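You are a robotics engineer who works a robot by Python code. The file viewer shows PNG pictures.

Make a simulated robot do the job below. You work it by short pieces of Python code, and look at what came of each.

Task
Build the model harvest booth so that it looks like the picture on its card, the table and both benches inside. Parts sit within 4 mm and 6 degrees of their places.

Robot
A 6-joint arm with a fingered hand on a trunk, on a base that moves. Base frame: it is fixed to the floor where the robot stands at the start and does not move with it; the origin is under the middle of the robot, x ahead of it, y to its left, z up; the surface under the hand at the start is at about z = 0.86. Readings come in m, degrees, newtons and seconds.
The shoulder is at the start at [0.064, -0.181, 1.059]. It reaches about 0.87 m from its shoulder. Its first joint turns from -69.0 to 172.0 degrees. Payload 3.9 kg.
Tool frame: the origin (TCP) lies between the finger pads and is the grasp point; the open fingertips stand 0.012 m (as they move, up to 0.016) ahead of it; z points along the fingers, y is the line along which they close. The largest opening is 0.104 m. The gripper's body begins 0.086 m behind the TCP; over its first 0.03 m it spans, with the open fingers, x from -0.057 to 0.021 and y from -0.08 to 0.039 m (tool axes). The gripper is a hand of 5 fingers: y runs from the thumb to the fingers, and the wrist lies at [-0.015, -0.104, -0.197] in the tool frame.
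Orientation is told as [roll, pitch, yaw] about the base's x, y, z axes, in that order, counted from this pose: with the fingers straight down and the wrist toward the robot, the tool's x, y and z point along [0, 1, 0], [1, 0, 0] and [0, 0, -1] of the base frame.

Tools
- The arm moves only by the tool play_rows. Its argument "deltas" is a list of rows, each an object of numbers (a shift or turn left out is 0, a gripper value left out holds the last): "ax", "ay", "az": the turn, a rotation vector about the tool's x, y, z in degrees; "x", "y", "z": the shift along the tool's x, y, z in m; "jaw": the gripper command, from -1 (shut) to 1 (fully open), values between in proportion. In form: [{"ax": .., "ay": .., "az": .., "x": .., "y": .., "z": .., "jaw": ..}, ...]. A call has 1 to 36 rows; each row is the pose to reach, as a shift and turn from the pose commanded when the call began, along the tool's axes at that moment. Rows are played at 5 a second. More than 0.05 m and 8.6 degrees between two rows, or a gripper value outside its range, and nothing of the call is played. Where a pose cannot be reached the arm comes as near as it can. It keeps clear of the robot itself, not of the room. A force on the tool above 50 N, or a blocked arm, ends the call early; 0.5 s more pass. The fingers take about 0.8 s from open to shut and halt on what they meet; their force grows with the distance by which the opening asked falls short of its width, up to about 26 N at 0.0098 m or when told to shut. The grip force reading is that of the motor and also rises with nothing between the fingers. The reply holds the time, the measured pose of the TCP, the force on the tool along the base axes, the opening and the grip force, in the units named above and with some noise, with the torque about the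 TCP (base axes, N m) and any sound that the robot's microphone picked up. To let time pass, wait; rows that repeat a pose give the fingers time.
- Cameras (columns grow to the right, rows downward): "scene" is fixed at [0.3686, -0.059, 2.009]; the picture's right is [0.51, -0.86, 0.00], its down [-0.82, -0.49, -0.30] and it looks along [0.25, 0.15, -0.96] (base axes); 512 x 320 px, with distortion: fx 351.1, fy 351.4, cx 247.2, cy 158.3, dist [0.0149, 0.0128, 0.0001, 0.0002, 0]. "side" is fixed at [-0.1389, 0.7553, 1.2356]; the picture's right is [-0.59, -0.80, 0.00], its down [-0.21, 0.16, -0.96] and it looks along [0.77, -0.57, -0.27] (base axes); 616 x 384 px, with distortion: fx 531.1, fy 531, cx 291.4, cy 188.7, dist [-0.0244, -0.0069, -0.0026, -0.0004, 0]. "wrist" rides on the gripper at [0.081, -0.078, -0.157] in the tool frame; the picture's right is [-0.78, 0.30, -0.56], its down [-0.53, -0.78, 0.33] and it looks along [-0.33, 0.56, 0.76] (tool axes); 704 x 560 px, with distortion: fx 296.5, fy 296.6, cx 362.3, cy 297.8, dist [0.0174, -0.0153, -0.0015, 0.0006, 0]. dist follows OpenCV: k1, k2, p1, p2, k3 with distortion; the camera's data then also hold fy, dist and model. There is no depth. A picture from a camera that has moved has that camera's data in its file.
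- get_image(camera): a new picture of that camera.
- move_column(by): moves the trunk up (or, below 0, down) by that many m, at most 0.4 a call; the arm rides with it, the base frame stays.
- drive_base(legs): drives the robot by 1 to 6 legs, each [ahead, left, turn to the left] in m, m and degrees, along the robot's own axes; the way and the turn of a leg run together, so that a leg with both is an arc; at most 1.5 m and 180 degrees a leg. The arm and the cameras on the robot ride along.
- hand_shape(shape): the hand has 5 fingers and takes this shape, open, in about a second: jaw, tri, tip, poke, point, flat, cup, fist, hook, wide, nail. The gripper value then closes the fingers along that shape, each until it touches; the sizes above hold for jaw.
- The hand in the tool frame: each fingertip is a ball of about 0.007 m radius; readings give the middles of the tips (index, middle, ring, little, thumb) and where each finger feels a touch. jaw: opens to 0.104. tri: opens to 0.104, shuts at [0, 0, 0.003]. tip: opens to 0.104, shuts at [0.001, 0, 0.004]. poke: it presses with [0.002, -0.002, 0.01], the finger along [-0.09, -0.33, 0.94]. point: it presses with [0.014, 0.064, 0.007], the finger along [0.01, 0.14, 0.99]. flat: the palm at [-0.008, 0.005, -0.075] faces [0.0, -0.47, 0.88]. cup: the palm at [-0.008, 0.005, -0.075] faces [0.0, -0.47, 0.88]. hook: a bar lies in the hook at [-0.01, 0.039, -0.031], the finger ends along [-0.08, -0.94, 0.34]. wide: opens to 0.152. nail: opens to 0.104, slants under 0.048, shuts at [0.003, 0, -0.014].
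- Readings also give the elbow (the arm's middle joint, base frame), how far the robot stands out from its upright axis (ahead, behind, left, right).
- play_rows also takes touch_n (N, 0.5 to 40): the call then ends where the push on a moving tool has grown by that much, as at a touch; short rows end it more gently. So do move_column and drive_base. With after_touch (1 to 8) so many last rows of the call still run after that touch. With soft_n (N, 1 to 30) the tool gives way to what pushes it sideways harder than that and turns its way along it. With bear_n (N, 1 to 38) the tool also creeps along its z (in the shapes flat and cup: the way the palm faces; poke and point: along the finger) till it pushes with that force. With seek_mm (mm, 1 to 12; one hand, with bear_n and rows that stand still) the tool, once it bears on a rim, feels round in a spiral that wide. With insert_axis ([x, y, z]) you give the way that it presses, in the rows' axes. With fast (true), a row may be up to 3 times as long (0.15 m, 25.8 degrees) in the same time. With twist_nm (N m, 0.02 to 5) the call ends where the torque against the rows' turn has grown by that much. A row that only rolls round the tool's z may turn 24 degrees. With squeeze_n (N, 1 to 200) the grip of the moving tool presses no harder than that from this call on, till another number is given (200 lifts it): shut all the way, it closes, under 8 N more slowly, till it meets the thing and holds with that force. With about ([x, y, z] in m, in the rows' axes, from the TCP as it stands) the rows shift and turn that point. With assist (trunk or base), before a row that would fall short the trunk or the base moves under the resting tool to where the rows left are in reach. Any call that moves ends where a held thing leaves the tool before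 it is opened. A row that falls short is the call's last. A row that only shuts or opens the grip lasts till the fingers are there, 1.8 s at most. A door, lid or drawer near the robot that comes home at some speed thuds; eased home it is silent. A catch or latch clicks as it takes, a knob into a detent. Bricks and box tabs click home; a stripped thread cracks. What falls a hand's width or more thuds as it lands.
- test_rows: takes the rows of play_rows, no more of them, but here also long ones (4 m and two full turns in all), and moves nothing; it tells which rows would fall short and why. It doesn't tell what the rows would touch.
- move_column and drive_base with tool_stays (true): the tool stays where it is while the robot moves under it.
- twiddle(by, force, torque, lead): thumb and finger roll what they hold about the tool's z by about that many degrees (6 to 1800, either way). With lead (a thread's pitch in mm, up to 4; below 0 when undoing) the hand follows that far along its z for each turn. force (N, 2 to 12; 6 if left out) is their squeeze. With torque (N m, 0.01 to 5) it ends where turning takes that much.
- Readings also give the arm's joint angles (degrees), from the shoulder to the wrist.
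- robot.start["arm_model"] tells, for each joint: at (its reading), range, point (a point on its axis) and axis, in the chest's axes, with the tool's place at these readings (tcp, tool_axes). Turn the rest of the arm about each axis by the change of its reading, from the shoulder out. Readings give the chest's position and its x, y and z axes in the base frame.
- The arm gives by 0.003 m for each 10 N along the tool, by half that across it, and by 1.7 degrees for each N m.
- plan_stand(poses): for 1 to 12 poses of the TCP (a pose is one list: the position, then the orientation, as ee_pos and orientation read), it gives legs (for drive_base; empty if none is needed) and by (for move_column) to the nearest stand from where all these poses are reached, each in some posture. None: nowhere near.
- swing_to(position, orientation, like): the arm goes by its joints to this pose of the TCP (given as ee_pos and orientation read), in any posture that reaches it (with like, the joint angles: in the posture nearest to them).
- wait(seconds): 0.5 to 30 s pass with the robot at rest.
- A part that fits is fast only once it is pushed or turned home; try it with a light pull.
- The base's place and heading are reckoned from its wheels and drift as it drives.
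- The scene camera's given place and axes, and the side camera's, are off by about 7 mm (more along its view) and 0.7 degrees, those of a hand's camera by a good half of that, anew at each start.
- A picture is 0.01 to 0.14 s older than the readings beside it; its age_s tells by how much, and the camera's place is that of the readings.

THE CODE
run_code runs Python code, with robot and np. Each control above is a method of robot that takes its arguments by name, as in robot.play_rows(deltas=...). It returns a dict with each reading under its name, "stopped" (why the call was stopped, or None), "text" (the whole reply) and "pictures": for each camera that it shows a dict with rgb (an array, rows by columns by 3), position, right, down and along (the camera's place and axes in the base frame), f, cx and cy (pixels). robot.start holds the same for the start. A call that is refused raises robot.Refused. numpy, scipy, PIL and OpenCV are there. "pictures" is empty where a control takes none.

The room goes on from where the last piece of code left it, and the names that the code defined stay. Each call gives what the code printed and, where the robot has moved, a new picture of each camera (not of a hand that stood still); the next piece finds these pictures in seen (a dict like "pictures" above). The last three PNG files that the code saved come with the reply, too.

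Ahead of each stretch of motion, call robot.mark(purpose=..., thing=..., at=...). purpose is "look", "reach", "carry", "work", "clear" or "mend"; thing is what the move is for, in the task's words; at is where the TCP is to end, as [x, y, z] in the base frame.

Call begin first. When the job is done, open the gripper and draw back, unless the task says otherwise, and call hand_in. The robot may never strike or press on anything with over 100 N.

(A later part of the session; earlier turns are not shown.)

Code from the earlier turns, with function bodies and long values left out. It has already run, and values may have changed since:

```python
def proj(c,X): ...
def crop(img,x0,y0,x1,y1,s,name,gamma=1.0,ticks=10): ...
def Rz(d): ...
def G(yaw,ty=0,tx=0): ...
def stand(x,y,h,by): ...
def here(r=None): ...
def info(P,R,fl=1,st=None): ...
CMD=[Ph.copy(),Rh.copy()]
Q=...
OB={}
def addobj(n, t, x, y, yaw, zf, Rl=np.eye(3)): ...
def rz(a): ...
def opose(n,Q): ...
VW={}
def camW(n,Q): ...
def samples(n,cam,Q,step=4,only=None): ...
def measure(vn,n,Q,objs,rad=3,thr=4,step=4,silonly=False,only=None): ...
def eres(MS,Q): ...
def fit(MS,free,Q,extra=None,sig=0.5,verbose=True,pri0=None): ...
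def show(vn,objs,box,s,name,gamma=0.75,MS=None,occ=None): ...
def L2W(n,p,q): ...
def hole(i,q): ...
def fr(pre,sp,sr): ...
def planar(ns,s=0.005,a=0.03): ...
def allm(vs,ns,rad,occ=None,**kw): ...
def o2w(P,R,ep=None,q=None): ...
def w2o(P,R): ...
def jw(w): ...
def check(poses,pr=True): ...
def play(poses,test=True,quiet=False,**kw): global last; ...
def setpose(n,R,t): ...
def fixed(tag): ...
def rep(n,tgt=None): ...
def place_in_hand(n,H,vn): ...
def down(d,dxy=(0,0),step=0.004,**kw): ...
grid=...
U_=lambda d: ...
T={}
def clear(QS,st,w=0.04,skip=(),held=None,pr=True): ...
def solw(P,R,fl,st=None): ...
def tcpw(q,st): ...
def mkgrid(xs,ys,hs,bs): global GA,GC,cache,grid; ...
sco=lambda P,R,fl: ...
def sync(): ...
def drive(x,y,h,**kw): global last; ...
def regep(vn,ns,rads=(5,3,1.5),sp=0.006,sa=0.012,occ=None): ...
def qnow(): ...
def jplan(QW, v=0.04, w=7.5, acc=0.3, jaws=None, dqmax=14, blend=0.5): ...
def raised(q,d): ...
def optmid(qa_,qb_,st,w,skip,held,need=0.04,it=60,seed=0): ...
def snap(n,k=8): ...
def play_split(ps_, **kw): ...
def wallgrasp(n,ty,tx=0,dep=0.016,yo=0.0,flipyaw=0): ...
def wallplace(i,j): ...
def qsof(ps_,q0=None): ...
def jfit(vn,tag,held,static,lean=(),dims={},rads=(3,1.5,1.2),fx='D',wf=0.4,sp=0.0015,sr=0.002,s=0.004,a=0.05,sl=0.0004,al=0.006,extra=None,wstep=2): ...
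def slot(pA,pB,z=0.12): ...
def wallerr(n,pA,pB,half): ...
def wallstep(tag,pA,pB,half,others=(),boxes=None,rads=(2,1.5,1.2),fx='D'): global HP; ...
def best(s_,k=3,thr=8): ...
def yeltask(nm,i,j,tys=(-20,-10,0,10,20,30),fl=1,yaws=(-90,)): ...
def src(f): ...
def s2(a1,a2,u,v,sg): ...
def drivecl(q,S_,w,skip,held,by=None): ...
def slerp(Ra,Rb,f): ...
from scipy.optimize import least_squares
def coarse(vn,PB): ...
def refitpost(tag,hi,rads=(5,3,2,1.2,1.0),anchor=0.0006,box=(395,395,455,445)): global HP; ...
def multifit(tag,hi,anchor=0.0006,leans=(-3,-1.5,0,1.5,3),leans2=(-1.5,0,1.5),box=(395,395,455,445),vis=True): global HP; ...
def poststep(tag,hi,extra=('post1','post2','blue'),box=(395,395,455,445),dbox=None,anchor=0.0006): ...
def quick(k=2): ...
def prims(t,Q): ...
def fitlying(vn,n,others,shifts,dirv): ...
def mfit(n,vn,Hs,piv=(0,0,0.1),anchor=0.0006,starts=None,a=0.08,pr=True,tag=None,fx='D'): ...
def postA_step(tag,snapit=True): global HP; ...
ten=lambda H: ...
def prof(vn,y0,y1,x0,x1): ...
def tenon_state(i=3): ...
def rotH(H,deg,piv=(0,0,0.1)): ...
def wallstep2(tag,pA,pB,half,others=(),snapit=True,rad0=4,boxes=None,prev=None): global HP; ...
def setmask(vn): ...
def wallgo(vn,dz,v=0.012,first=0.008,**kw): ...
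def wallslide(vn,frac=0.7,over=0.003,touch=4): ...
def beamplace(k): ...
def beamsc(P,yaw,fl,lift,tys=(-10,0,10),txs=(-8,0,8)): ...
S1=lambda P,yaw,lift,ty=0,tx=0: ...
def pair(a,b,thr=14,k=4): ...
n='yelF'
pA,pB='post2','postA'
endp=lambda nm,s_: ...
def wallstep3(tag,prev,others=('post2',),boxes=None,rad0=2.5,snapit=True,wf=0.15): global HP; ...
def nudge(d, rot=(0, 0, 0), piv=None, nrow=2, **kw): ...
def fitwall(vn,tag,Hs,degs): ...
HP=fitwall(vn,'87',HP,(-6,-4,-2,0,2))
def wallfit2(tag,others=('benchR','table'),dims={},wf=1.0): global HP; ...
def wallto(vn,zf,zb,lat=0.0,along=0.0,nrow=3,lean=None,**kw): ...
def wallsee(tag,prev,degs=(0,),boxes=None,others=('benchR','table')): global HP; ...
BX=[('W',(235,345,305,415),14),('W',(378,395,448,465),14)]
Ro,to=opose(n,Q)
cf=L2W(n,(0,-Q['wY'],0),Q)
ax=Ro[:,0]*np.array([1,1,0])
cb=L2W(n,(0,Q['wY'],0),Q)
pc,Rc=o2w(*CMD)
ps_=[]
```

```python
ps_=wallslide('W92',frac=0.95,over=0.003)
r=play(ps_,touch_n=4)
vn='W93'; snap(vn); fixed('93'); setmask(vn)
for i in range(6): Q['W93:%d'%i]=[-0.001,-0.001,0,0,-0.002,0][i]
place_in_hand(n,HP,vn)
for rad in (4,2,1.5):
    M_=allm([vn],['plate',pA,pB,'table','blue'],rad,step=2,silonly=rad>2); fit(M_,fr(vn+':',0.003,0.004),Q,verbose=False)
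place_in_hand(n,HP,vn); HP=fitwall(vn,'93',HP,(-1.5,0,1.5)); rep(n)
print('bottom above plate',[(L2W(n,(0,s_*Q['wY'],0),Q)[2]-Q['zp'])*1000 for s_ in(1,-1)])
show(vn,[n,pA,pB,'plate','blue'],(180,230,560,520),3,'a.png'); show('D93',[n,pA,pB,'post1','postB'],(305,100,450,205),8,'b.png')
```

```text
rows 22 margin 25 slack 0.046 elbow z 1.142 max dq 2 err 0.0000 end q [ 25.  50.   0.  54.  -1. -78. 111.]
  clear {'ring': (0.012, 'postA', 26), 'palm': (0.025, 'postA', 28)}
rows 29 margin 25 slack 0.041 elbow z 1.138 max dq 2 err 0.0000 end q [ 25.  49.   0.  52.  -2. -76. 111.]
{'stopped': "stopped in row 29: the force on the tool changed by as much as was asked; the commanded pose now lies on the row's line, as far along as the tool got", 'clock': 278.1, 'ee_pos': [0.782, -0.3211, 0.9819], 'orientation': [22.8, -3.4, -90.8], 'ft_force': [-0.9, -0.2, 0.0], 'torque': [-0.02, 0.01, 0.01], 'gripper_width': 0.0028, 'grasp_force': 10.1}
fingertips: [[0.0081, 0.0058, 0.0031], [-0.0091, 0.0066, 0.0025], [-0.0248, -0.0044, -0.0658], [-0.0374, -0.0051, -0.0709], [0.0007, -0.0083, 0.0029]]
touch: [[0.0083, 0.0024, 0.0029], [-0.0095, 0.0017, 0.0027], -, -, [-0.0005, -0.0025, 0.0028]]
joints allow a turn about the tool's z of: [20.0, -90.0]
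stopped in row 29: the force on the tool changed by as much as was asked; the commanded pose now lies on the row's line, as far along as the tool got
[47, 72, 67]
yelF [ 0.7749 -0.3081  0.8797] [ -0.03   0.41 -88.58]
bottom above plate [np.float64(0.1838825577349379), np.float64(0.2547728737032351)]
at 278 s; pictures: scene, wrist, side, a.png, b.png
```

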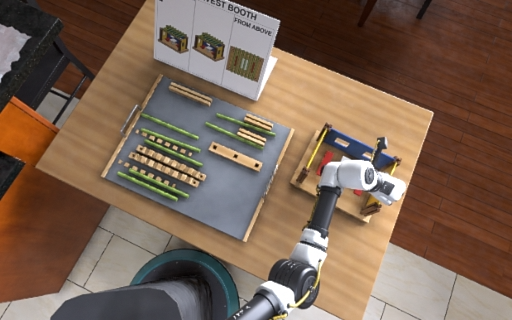

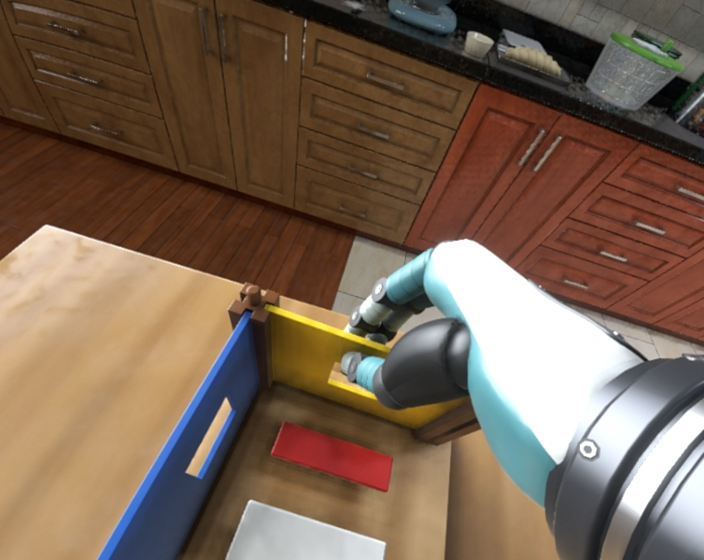

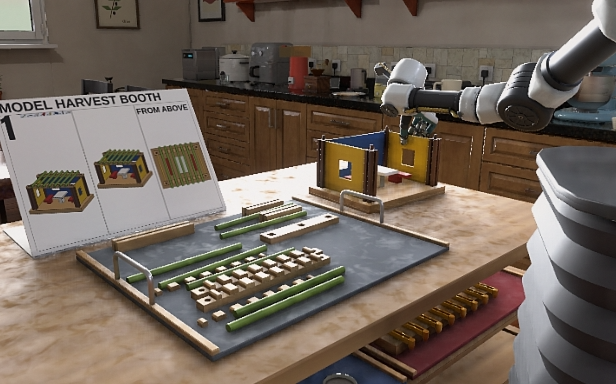

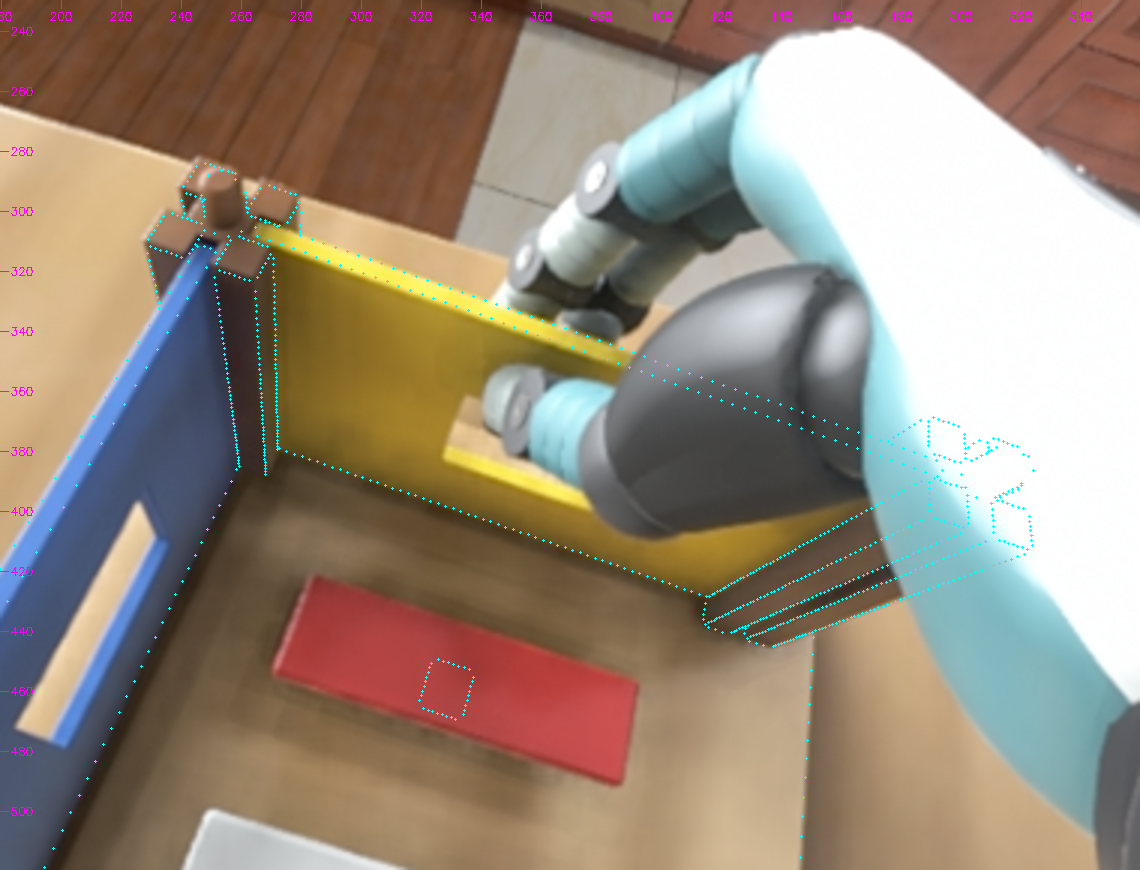

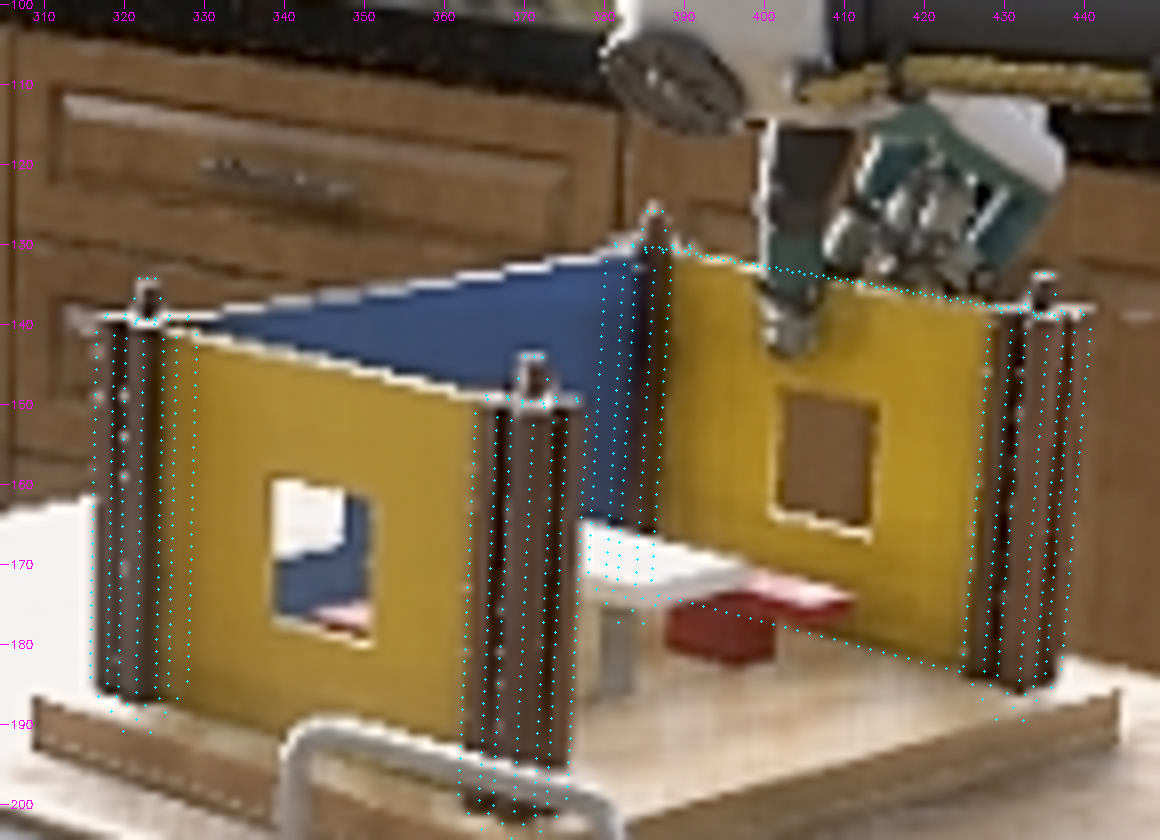

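```python
Rw,mb=slot('post2','postA',0.0); setpose('yelF',Rw,mb)
for p_,i_ in (('post2',2),('postA',3)): setpose(p_,rz(Q['plate.a']),hole(i_,Q))
print({k:round(Q[k],5) for k in ('mW','mL','mH','mT','mP','mN','mE','mR','pinR','pinL','pa','pb','oR','oL')})
Rb,tb=opose('beam1',Q); yb=np.degrees(np.arctan2(Rb[1,0],Rb[0,0])); print(yb,tb)
WD=0.036
def dragpose(yl,shift,z=0.0215): 
    R_=G(yb); return tb+Rb@np.array([0,yl-shift,z])-R_@np.array([0,-WD/2-0.0075,0.003]),R_
mkgrid([0.02,0.04,0.06,0.08],np.arange(0.10,0.301,0.02),np.arange(35,56,2.5),[0.25])
Pg1=tb+Rb@np.array([0,-0.015-0.122,0.018])
for yl in (-0.03,-0.06,-0.09):
    s_=np.min([sco(*dragpose(yl,0),1),sco(dragpose(yl,0)[0]+U_(0.05),G(yb),1),sco(*dragpose(yl,0.122),1),sco(Pg1,G(yb),1),sco(Pg1+U_(0.16),G(yb),1)],axis=0); T['dr',yl]=s_
    d_=np.linalg.norm(grid[:,:2]-[0.03,0.09],axis=1)
    print(yl,best(s_,2),best(np.where(d_<0.13,s_,-99),2),best(np.where(d_<0.17,s_,-99),2))
```

```text
{'mW': 0.01015, 'mL': 0.12771, 'mH': 0.01131, 'mT': 0.00793, 'mP': 0.03007, 'mN': 0.0076, 'mE': 0.10549, 'mR': 0.00422, 'pinR': 0.0039, 'pinL': 0.01132, 'pa': 0.08006, 'pb': 0.11499, 'oR': 0.00577, 'oL': 0.10954}
5.260185038069585 [0.5204 0.3226 0.8678]
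-0.03 ([([-0.069, 0.3, 35.0, 0.25], 20.2), ([-0.065, 0.26, 40.0, 0.25], 20.1)], 108) ([([-0.058, 0.18, 47.5, 0.25], 18.9), ([-0.056, 0.16, 50.0, 0.25], 18.6)], 61) ([([-0.058, 0.18, 47.5, 0.25], 18.9), ([-0.056, 0.16, 50.0, 0.25], 18.6)], 88)
-0.06 ([([-0.069, 0.3, 35.0, 0.25], 23.7), ([-0.067, 0.28, 37.5, 0.25], 22.9)], 129) ([([-0.058, 0.18, 47.5, 0.25], 19.5), ([-0.056, 0.16, 50.0, 0.25], 18.6)], 75) ([([-0.061, 0.22, 42.5, 0.25], 21.2), ([-0.06, 0.2, 45.0, 0.25], 20.4)], 108)
-0.09 ([([-0.069, 0.3, 35.0, 0.25], 24.7), ([-0.067, 0.28, 35.0, 0.25], 23.3)], 150) ([([-0.058, 0.18, 47.5, 0.25], 19.5), ([-0.056, 0.16, 50.0, 0.25], 18.6)], 93) ([([-0.061, 0.22, 42.5, 0.25], 21.2), ([-0.06, 0.2, 45.0, 0.25], 20.4)], 129)
at 278 s; pictures: none, as the robot has not moved
```

```python
S_=(-0.045,0.18,47.5); st_=stand(*S_,0.25)
Pd,Rd_=dragpose(-0.03,0)
for P_ in (Pd,Pd+U_(0.06),dragpose(-0.03,0.122)[0],Pg1,Pg1+U_(0.16)): print(info(*w2o(P_,Rd_),1,st_))
qB=solw(Pd+U_(0.07),Rd_,1,st_); print('now at',tcpw(qB,here())[0])
q0=qnow(); q1=raised(q0,np.array([-0.004,0,0.065]))
cv=optmid(q1,qB,here(),0.03,(),None,need=0.05,it=60)
QS,ps_=jplan([q0,q1,cv[4],cv[8],qB],v=0.04,w=7.5,jaws=[jw(0.022),jw(0.024),jw(0.03),jw(WD),jw(WD)])
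clear(QS[:3],here(),0.022,skip=('yelF',)); clear(QS[3:],here(),WD); check(ps_); print(np.array([o2w(p[0],p[1])[0] for p in ps_])[::2].round(3))
cl=drivecl(qB,S_,WD,(),None)
```

```text
q [ 12.  11.   0.  92. -13. -77.  43.] m 16 slack 0.154 elbow [0.21 0.09 1.02]
q [ 16.  13.   0. 100. -11. -88.  40.] m 19 slack 0.182 elbow [0.23 0.09 1.02]
q [ -6.  34.   0. 104.   5. -73.  54.] m 31 slack 0.201 elbow [ 0.23 -0.07  1.05]
q [ -7.  29.   0. 107.   0. -75.  53.] m 26 slack 0.212 elbow [ 0.21 -0.06  1.04]
q [ -2.  52.   0. 127.  22. -96.  65.] m 17 slack 0.298 elbow [ 0.3  -0.1   1.12]
now at [0.6364 0.0884 0.9569]
  mid [  25.   40.    0.   99.    4. -105.   27.] [0.578 0.059 9.549]
  clear {'ring': (0.014, 'postA', 0), 'palm': (0.036, 'postA', 0)}
  clear {}
rows 21 margin 12 slack 0.044 elbow z 1.021 max dq 7 err 0.0000 end q [ 16.  13.   0. 101. -11. -89.  40.]
[[ 0.785 -0.308  0.994]
 [ 0.78  -0.295  1.044]
 [ 0.773 -0.253  1.054]
 [ 0.762 -0.215  1.063]
 [ 0.748 -0.181  1.073]
 [ 0.731 -0.151  1.084]
 [ 0.712 -0.109  1.082]
 [ 0.688 -0.053  1.067]
 [ 0.667  0.009  1.025]
 [ 0.648  0.063  0.978]
 [ 0.636  0.088  0.957]]
  drive {}
at 278 s; pictures: none, as the robot has not moved
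```

```python
robot.mark(purpose='clear',thing='second yellow wall',at=[float(x) for x in ps_[2][0]])
play([(CMD[0]+U_(0.0005),CMD[1],jw(0.022))])
robot.mark(purpose='reach',thing='first beam',at=[float(x) for x in w2o(Pd,Rd_)[0]])
play_split(ps_)
r=drive(*S_); sync()
snap('W94'); fixed('94'); setmask('W94')
show('W94',['beam1','beam2','pole1','pole2','pole3','pole4','pole5','rackB'],(0,100,620,560),3,'a.png')
show('D94',['yelF','yelN','post2','postA','post1','postB'],(305,115,450,210),8,'b.png')
```

```text
{'stopped': None, 'clock': 279.4, 'ee_pos': [0.7822, -0.3206, 0.9819], 'orientation': [22.8, -3.4, -90.8], 'ft_force': [-0.5, 0.1, -1.2], 'torque': [0.0, 0.02, 0.04], 'gripper_width': 0.0228, 'grasp_force': 0.1}
fingertips: [[0.008, 0.0181, 0.0039], [-0.0093, 0.0193, 0.0039], [-0.0246, -0.0084, -0.0572], [-0.0361, -0.0083, -0.0623], [-0.0004, -0.0193, 0.0033]]
joints allow a turn about the tool's z of: [20.0, -90.0]
{'stopped': None, 'clock': 284.7, 'ee_pos': [0.6407, 0.0774, 0.9567], 'orientation': [0.2, 0.5, -8.3], 'ft_force': [-0.8, -0.4, 0.4], 'torque': [0.02, -0.03, -0.02], 'gripper_width': 0.0342, 'grasp_force': 0.1}
fingertips: [[0.0079, 0.0244, 0.0042], [-0.0096, 0.0254, 0.0042], [-0.0248, -0.0071, -0.0563], [-0.0362, -0.008, -0.0625], [0.0004, -0.0258, 0.0038]]
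joints allow a turn about the tool's z of: [70.0, -130.0]
drive None [-0.0441, 0.1778, 47.3] [0.5554, 0.2923, 0.9588] [0.2, 0.5, 4.4]
at 286 s; pictures: scene, wrist, side, a.png, b.png
```

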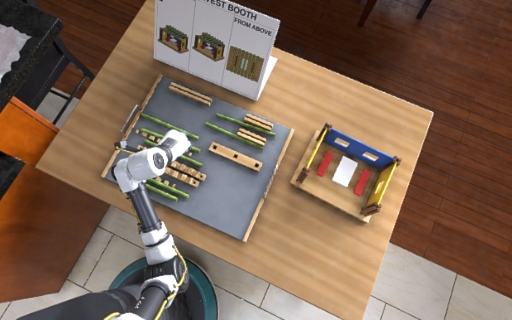

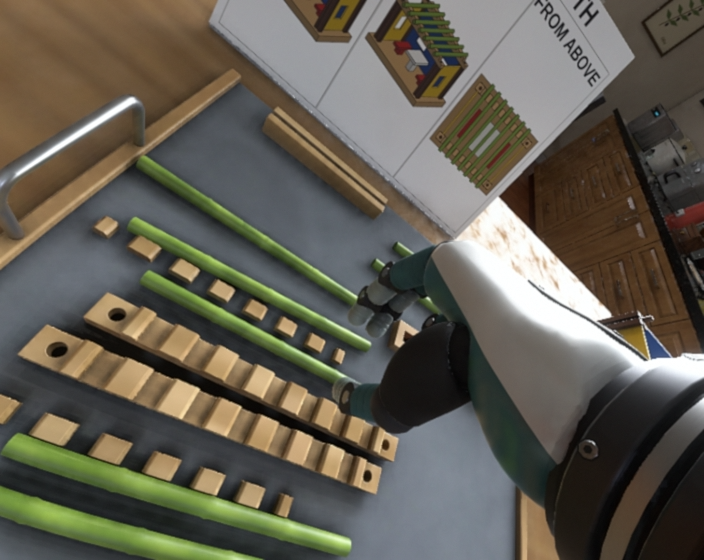

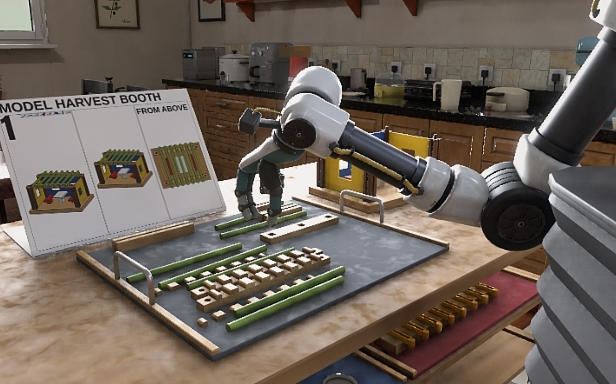

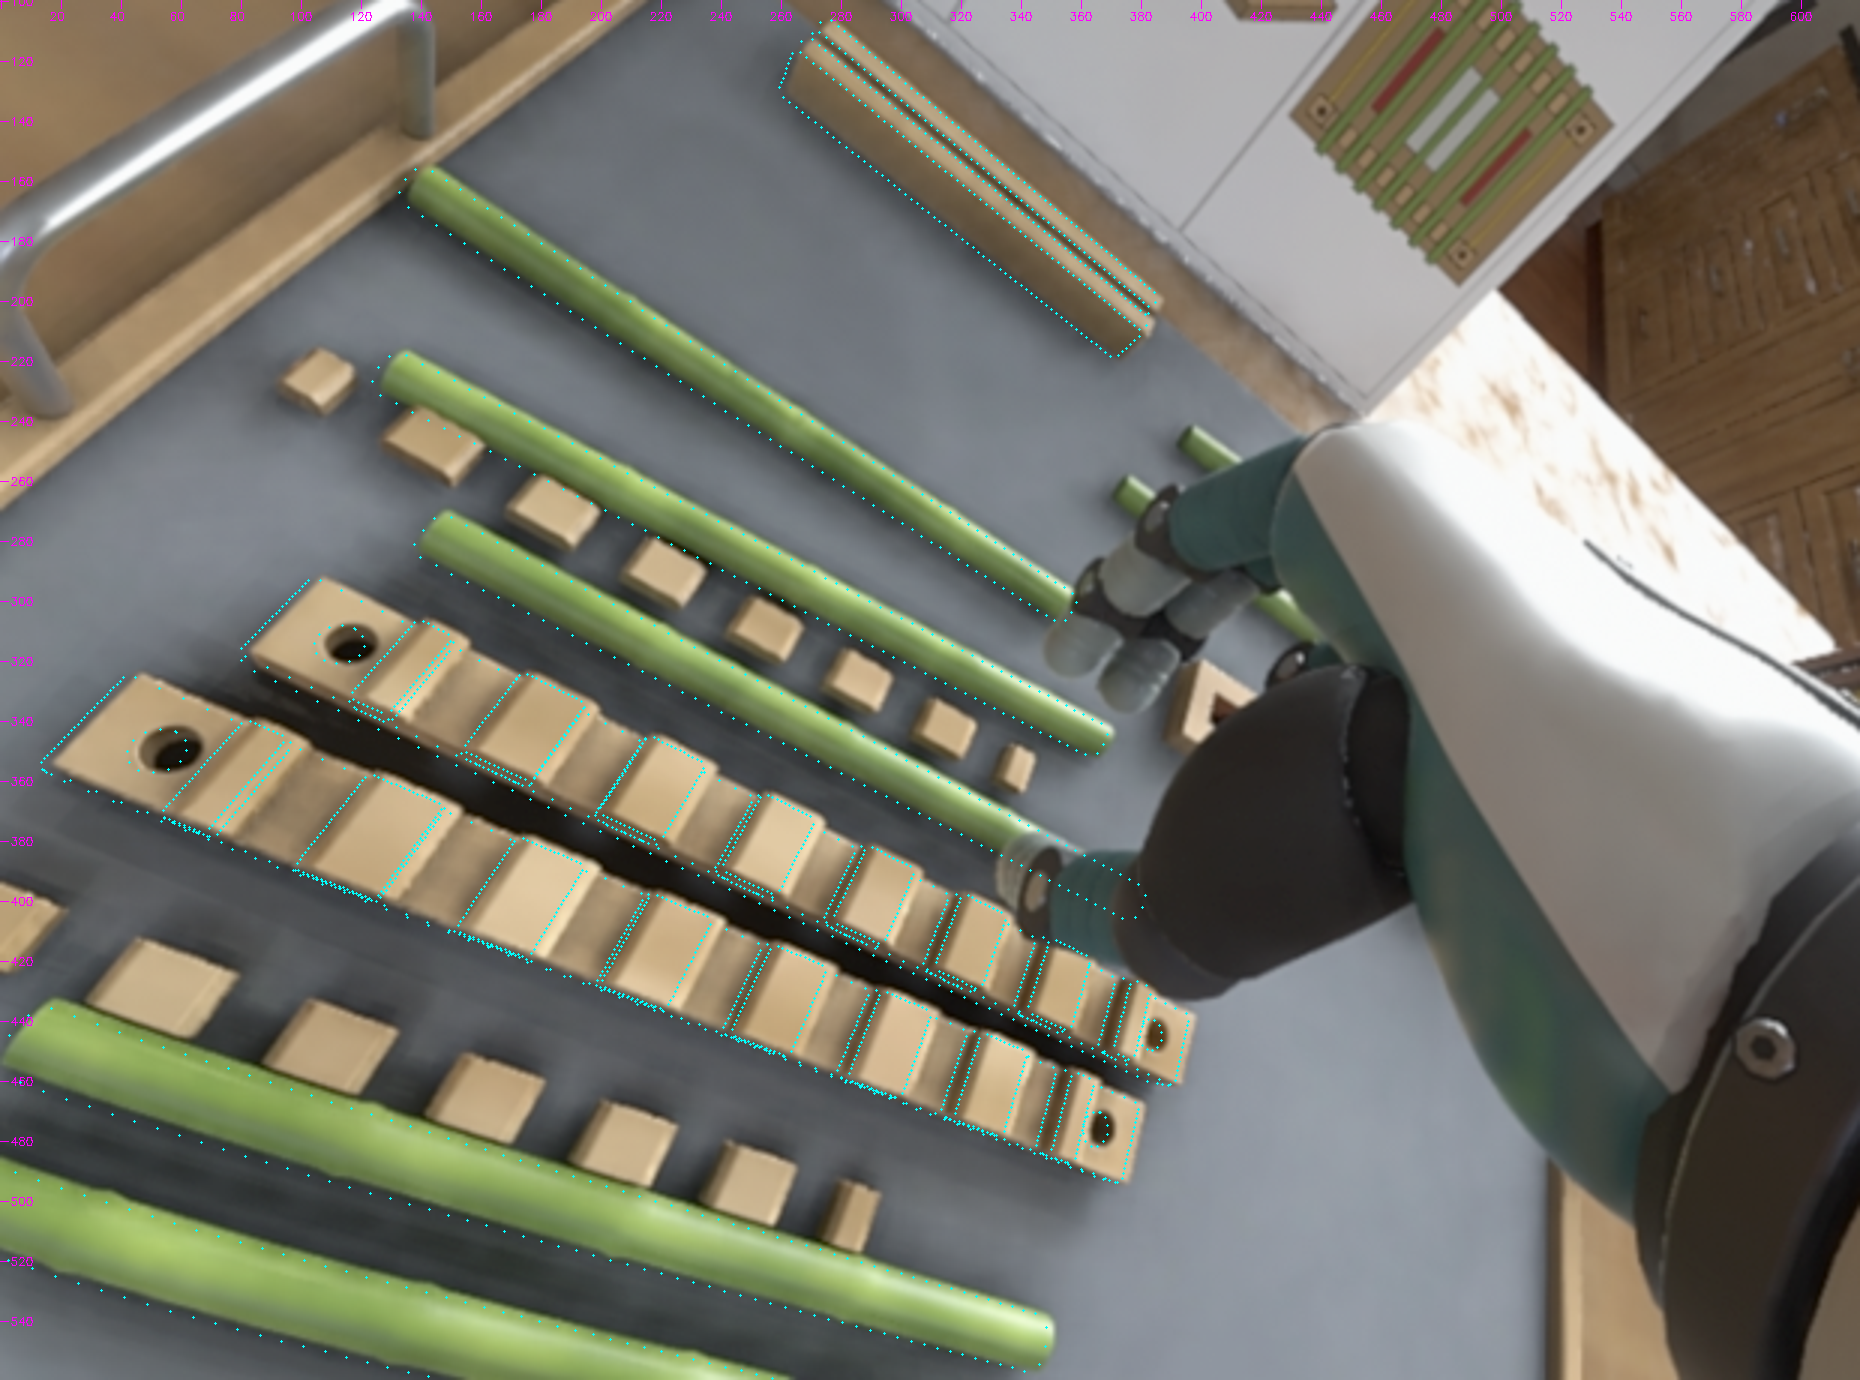

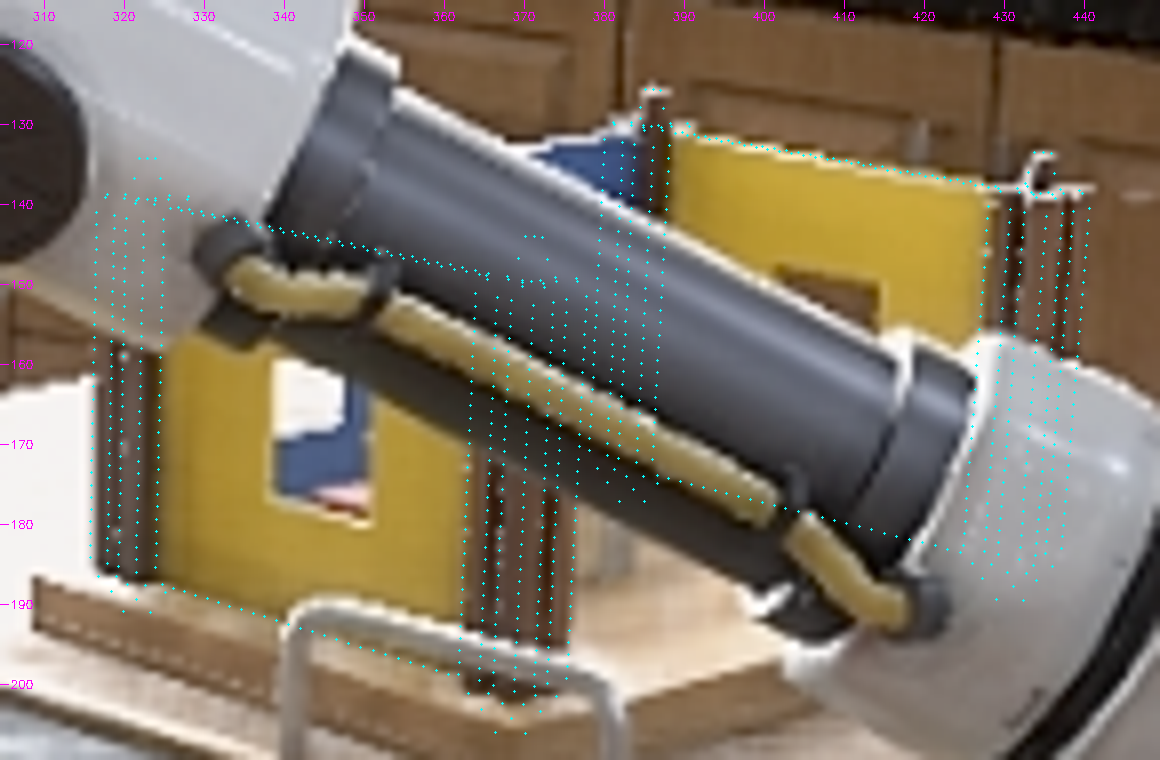

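```python
vn='W94'
M_=regep(vn,['beam1','beam2','pole1','pole2','pole3','pole4','pole5','rackB'],rads=(5,3,2,1.5))
for rad in (2,1.5,1.2):
    M_=allm([vn],['beam1','beam2','pole1','pole2','pole3','pole4','pole5','rackB'],rad,step=2)+allm(['D94','S94'],['beam1','beam2','pole1','pole2'],1.2,step=2,silonly=True)
    fit(M_,{**fr(vn+':',0.002,0.004),**planar(['beam1','beam2','pole1','pole2','pole3','pole4','pole5'],0.001,0.005)},Q,verbose=False)
print(np.round([Q['%s:%d'%(vn,i)] for i in range(6)],4),'  '.join('%s:%d/%.2f'%(m['o'],len(m['w']),np.median(np.abs(e_))) for m,e_ in zip(M_,eres(M_,Q))))
for o_ in ['beam1','beam2','pole1','pole2','pole3','pole4','pole5']: rep(o_)
cam=camW(vn,Q)
def onz(uv,z,cam=None):
    cam=cam or camW(vn,Q); f=lambda x:np.ravel(proj(cam,np.array([[x[0],x[1],z]])))-uv
    return least_squares(f,[0.55,0.3]).x
for uv in [(106,225),(145,246),(185,269),(314,340),(338,354),(54,428),(110,447),(249,493),(284,502)]: print(uv,onz(uv,Q['zt']+0.008).round(4))
show(vn,['beam1','beam2'],(10,285,170,385),9,'a.png'); crop(VW[vn]['c']['rgb'],30,295,140,365,12,'b.png'); crop(VW[vn]['c']['rgb'],0,390,200,500,7,'c.png')
```

```text
W94 epoch 7 [-0.0032  0.0157  0.0191] reg [ 0.      0.     -0.0002 -0.0014 -0.0008  0.    ] 1418 0.27
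[ 0.0012  0.0005  0.0002 -0.0032  0.0015 -0.0033] beam1:487/0.18  beam2:641/0.23  pole1:53/0.06  pole2:119/0.10  pole3:90/0.10  pole4:119/0.14  pole5:107/0.16  rackB:291/0.06  beam1:93/0.17  beam2:175/0.19  pole1:88/0.15  pole2:60/0.28  beam1:104/0.30  beam2:88/0.24  pole1:40/0.24  pole2:38/0.31
beam1 [0.5208 0.3224 0.8678] [0.   0.   5.17]
beam2 [0.4897 0.3304 0.8678] [0.   0.   5.97]
pole1 [0.4141 0.3457 0.8736] [0.   0.   5.92]
pole2 [0.4411 0.319  0.8736] [0.   0.   5.88]
pole3 [0.5538 0.3346 0.8736] [0.   0.   5.98]
pole4 [0.5876 0.369  0.8736] [0.   0.   9.25]
pole5 [0.6292 0.4014 0.8736] [0.   0.   6.11]
(106, 225) [0.5569 0.4858]
(145, 246) [0.5603 0.4599]
(185, 269) [0.5631 0.4302]
(314, 340) [0.5764 0.3136]
(338, 354) [0.5787 0.2867]
(54, 428) [0.4442 0.4181]
(110, 447) [0.4475 0.389 ]
(249, 493) [0.4565 0.3006]
(284, 502) [0.4606 0.274 ]
at 286 s; pictures: a.png, b.png, c.png
```

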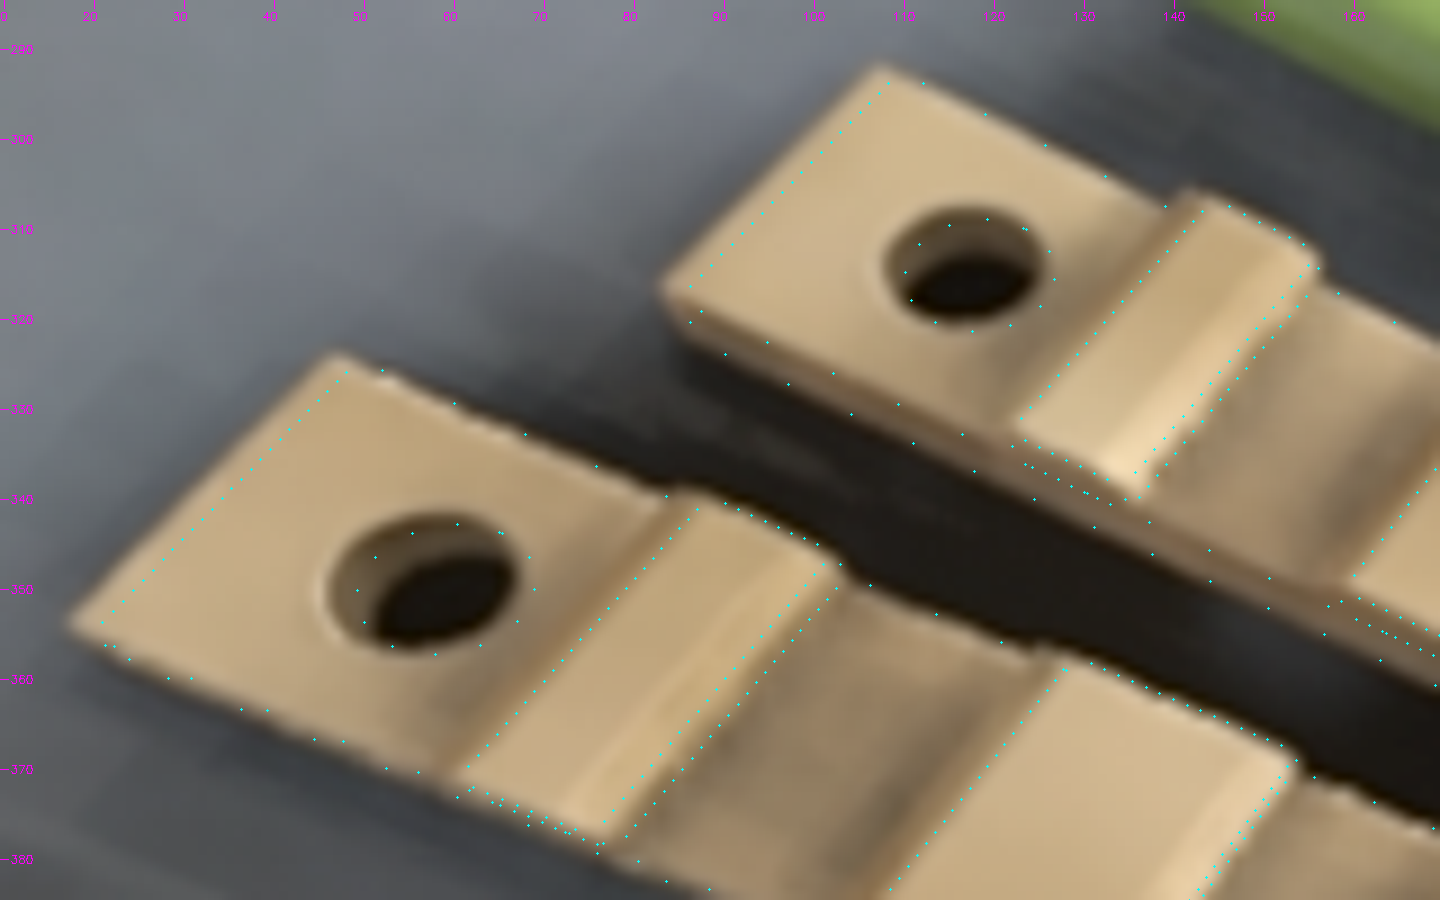

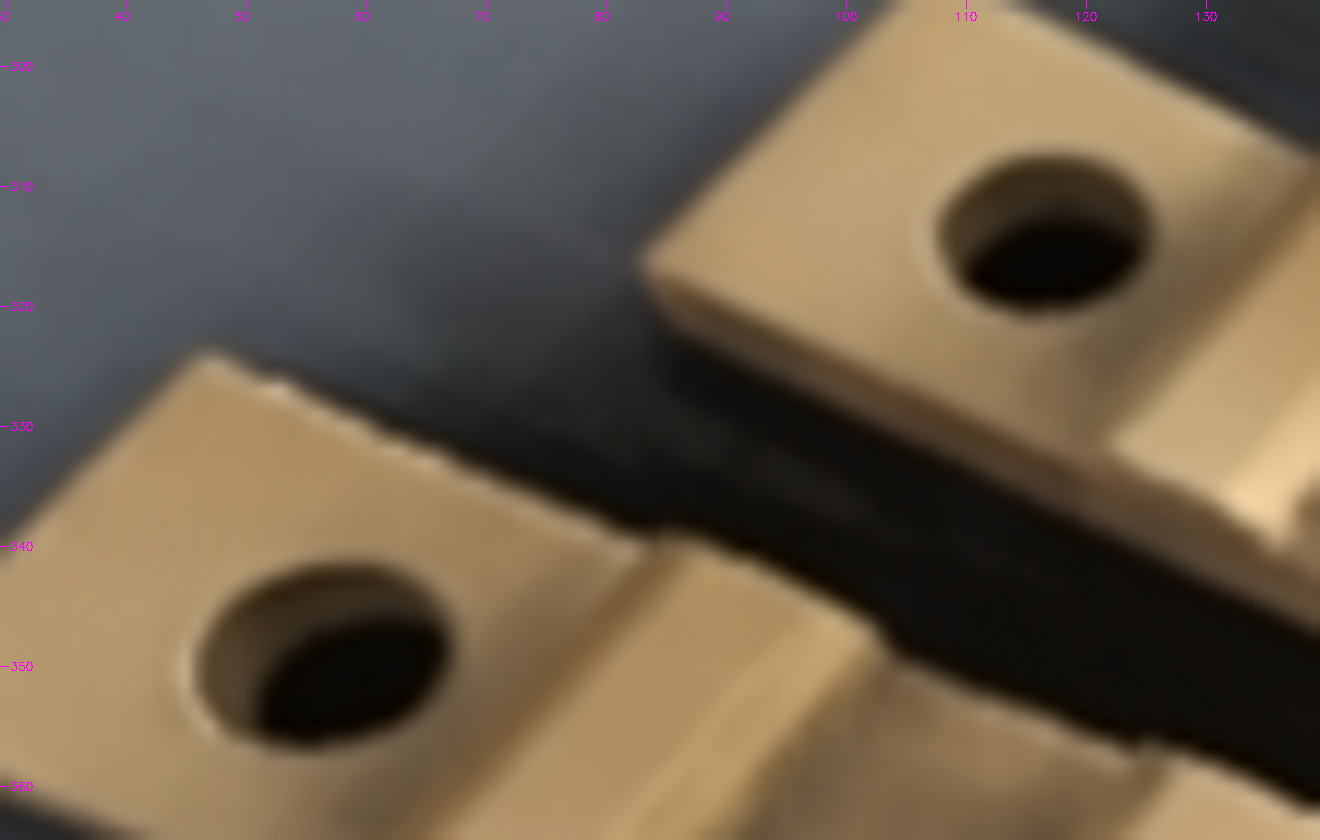

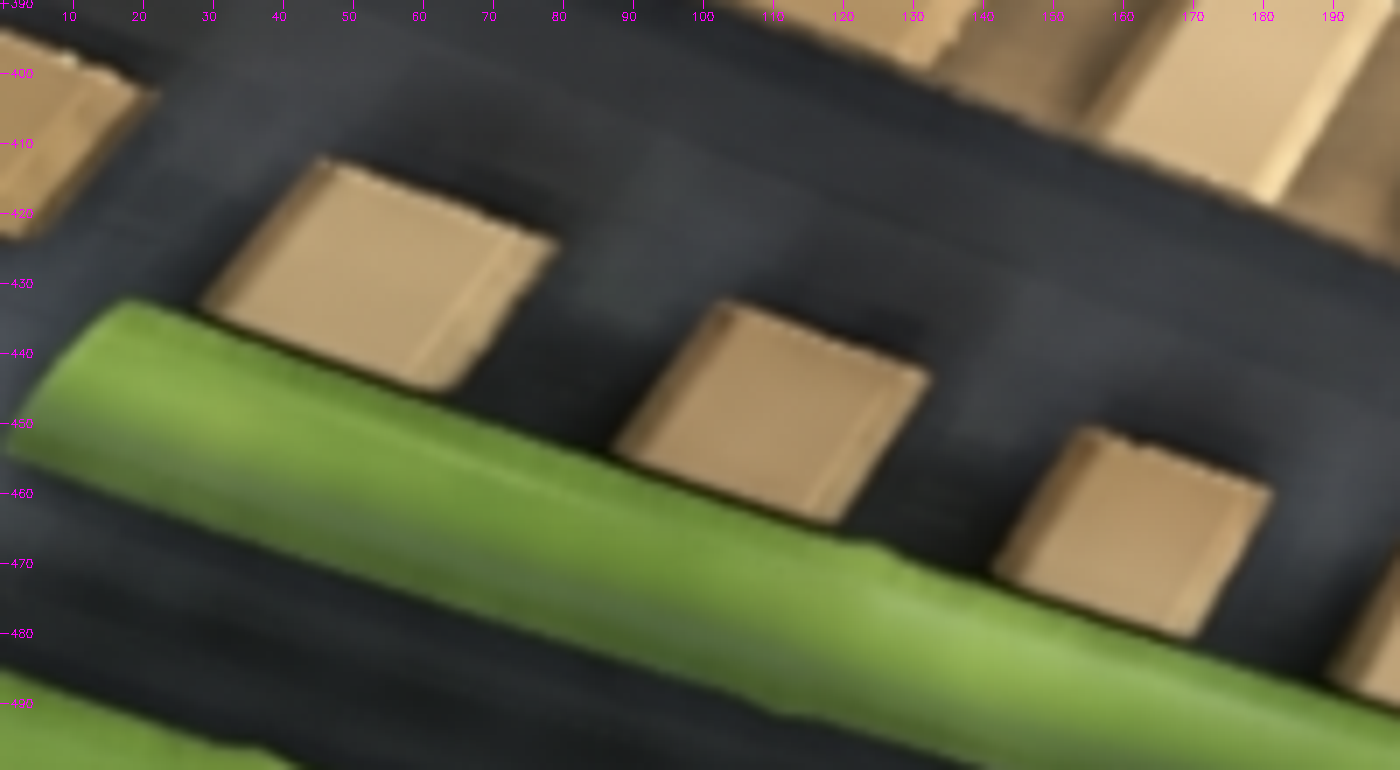

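```python
_prims1=prims
def prims(t,Q):
    if t=='comb':
        P=[('box',(0,(i-2.5)*0.03,Q['cH']/2),(Q['cW'],Q['cL'],Q['cH']/2)) for i in range(6)]
        return P+[('box',(0,s*0.1015,Q['cH']/2),(Q['cW'],0.004,Q['cH']/2)) for s in(1,-1)]
    return _prims1(t,Q)
Q.update(cH=0.008,cW=0.006,cL=0.0075)
addobj('combA','comb',0.5683,0.3865,6.3,OB['rackB']['zf']); addobj('combB','comb',0.4487,0.3745,6.2,OB['rackB']['zf'])
for rad in (3,2,1.5):
    M_=allm(['W94'],['combA','combB'],rad,step=2,silonly=True)+allm(['W81','W73'],['combA'],rad,step=2,silonly=True)
    fit(M_,{**planar(['combA','combB'],0.002,0.01),'cW':0.002,'cL':0.001,'cH':0.001},Q,verbose=False)
rep('combA');rep('combB');print({k:round(Q[k],5) for k in('cW','cL','cH')})
bv=[v for v in VW if VW[v]['kind']=='W' and v!='W94' and len(samples('beam1',camW(v,Q),Q,4)) and measure(v,'beam1',Q,list(OB),1.5) is not None and len(measure(v,'beam1',Q,list(OB),1.5)['w'])>120]
print(bv)
for rad in (2.5,2,1.5):
    M_=allm(['W94'],['beam1','beam2'],rad,step=1.5)
    for m in M_:
        m['w']=m['w']*np.where(m['S'][:,7]>0,1,0.5)
    M_+=allm(['W94'],['pole2','pole3','pole4','pole5','rackB'],1.5,step=2)+allm(['D94'],['beam1','beam2'],1.2,step=2,silonly=True)
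    fit(M_,{**fr(vn+':',0.002,0.004),**planar(['beam1','beam2'],0.001,0.005),'mW':0.0005,'mL':0.001,'mH':0.0007,'mT':0.0007,'mN':0.0005,'mE':0.0005,'mR':0.0005},Q,verbose=False)
print({k:round(Q[k],5) for k in ('mW','mL','mH','mT','mP','mN','mE','mR')},np.round([Q['%s:%d'%(vn,i)] for i in range(6)],4),'  '.join('%s:%d/%.2f'%(m['o'],len(m['w']),np.median(np.abs(e_))) for m,e_ in zip(M_,eres(M_,Q))))
rep('beam1');rep('beam2')
show(vn,['beam1','beam2'],(10,285,170,385),9,'a.png'); show(vn,['beam1','beam2'],(290,385,410,500),9,'b.png'); show(vn,['combA','combB'],(0,200,400,540),3,'c.png')
```

```text
combA [0.5677 0.385  0.8678] [0.   0.   5.83]
combB [0.4483 0.3743 0.8678] [0.   0.   5.95]
{'cW': 0.00589, 'cL': 0.00752, 'cH': 0.00825}
['W2', 'W3', 'W4', 'W5', 'W9', 'W10', 'W14', 'W15', 'W21', 'W29']
{'mW': 0.0101, 'mL': 0.129, 'mH': 0.01102, 'mT': 0.00816, 'mP': 0.03007, 'mN': 0.00759, 'mE': 0.1055, 'mR': 0.00418} [ 0.0012  0.0009  0.0002 -0.0054  0.0013 -0.0036] beam1:676/0.24  beam2:890/0.23  pole2:121/0.12  pole3:90/0.11  pole4:119/0.15  pole5:106/0.19  rackB:317/0.10  beam1:92/0.16  beam2:174/0.16
beam1 [0.5208 0.3223 0.8678] [0.   0.   5.16]
beam2 [0.4898 0.3303 0.8678] [0.   0.   5.96]
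at 286 s; pictures: a.png, b.png, c.png
```

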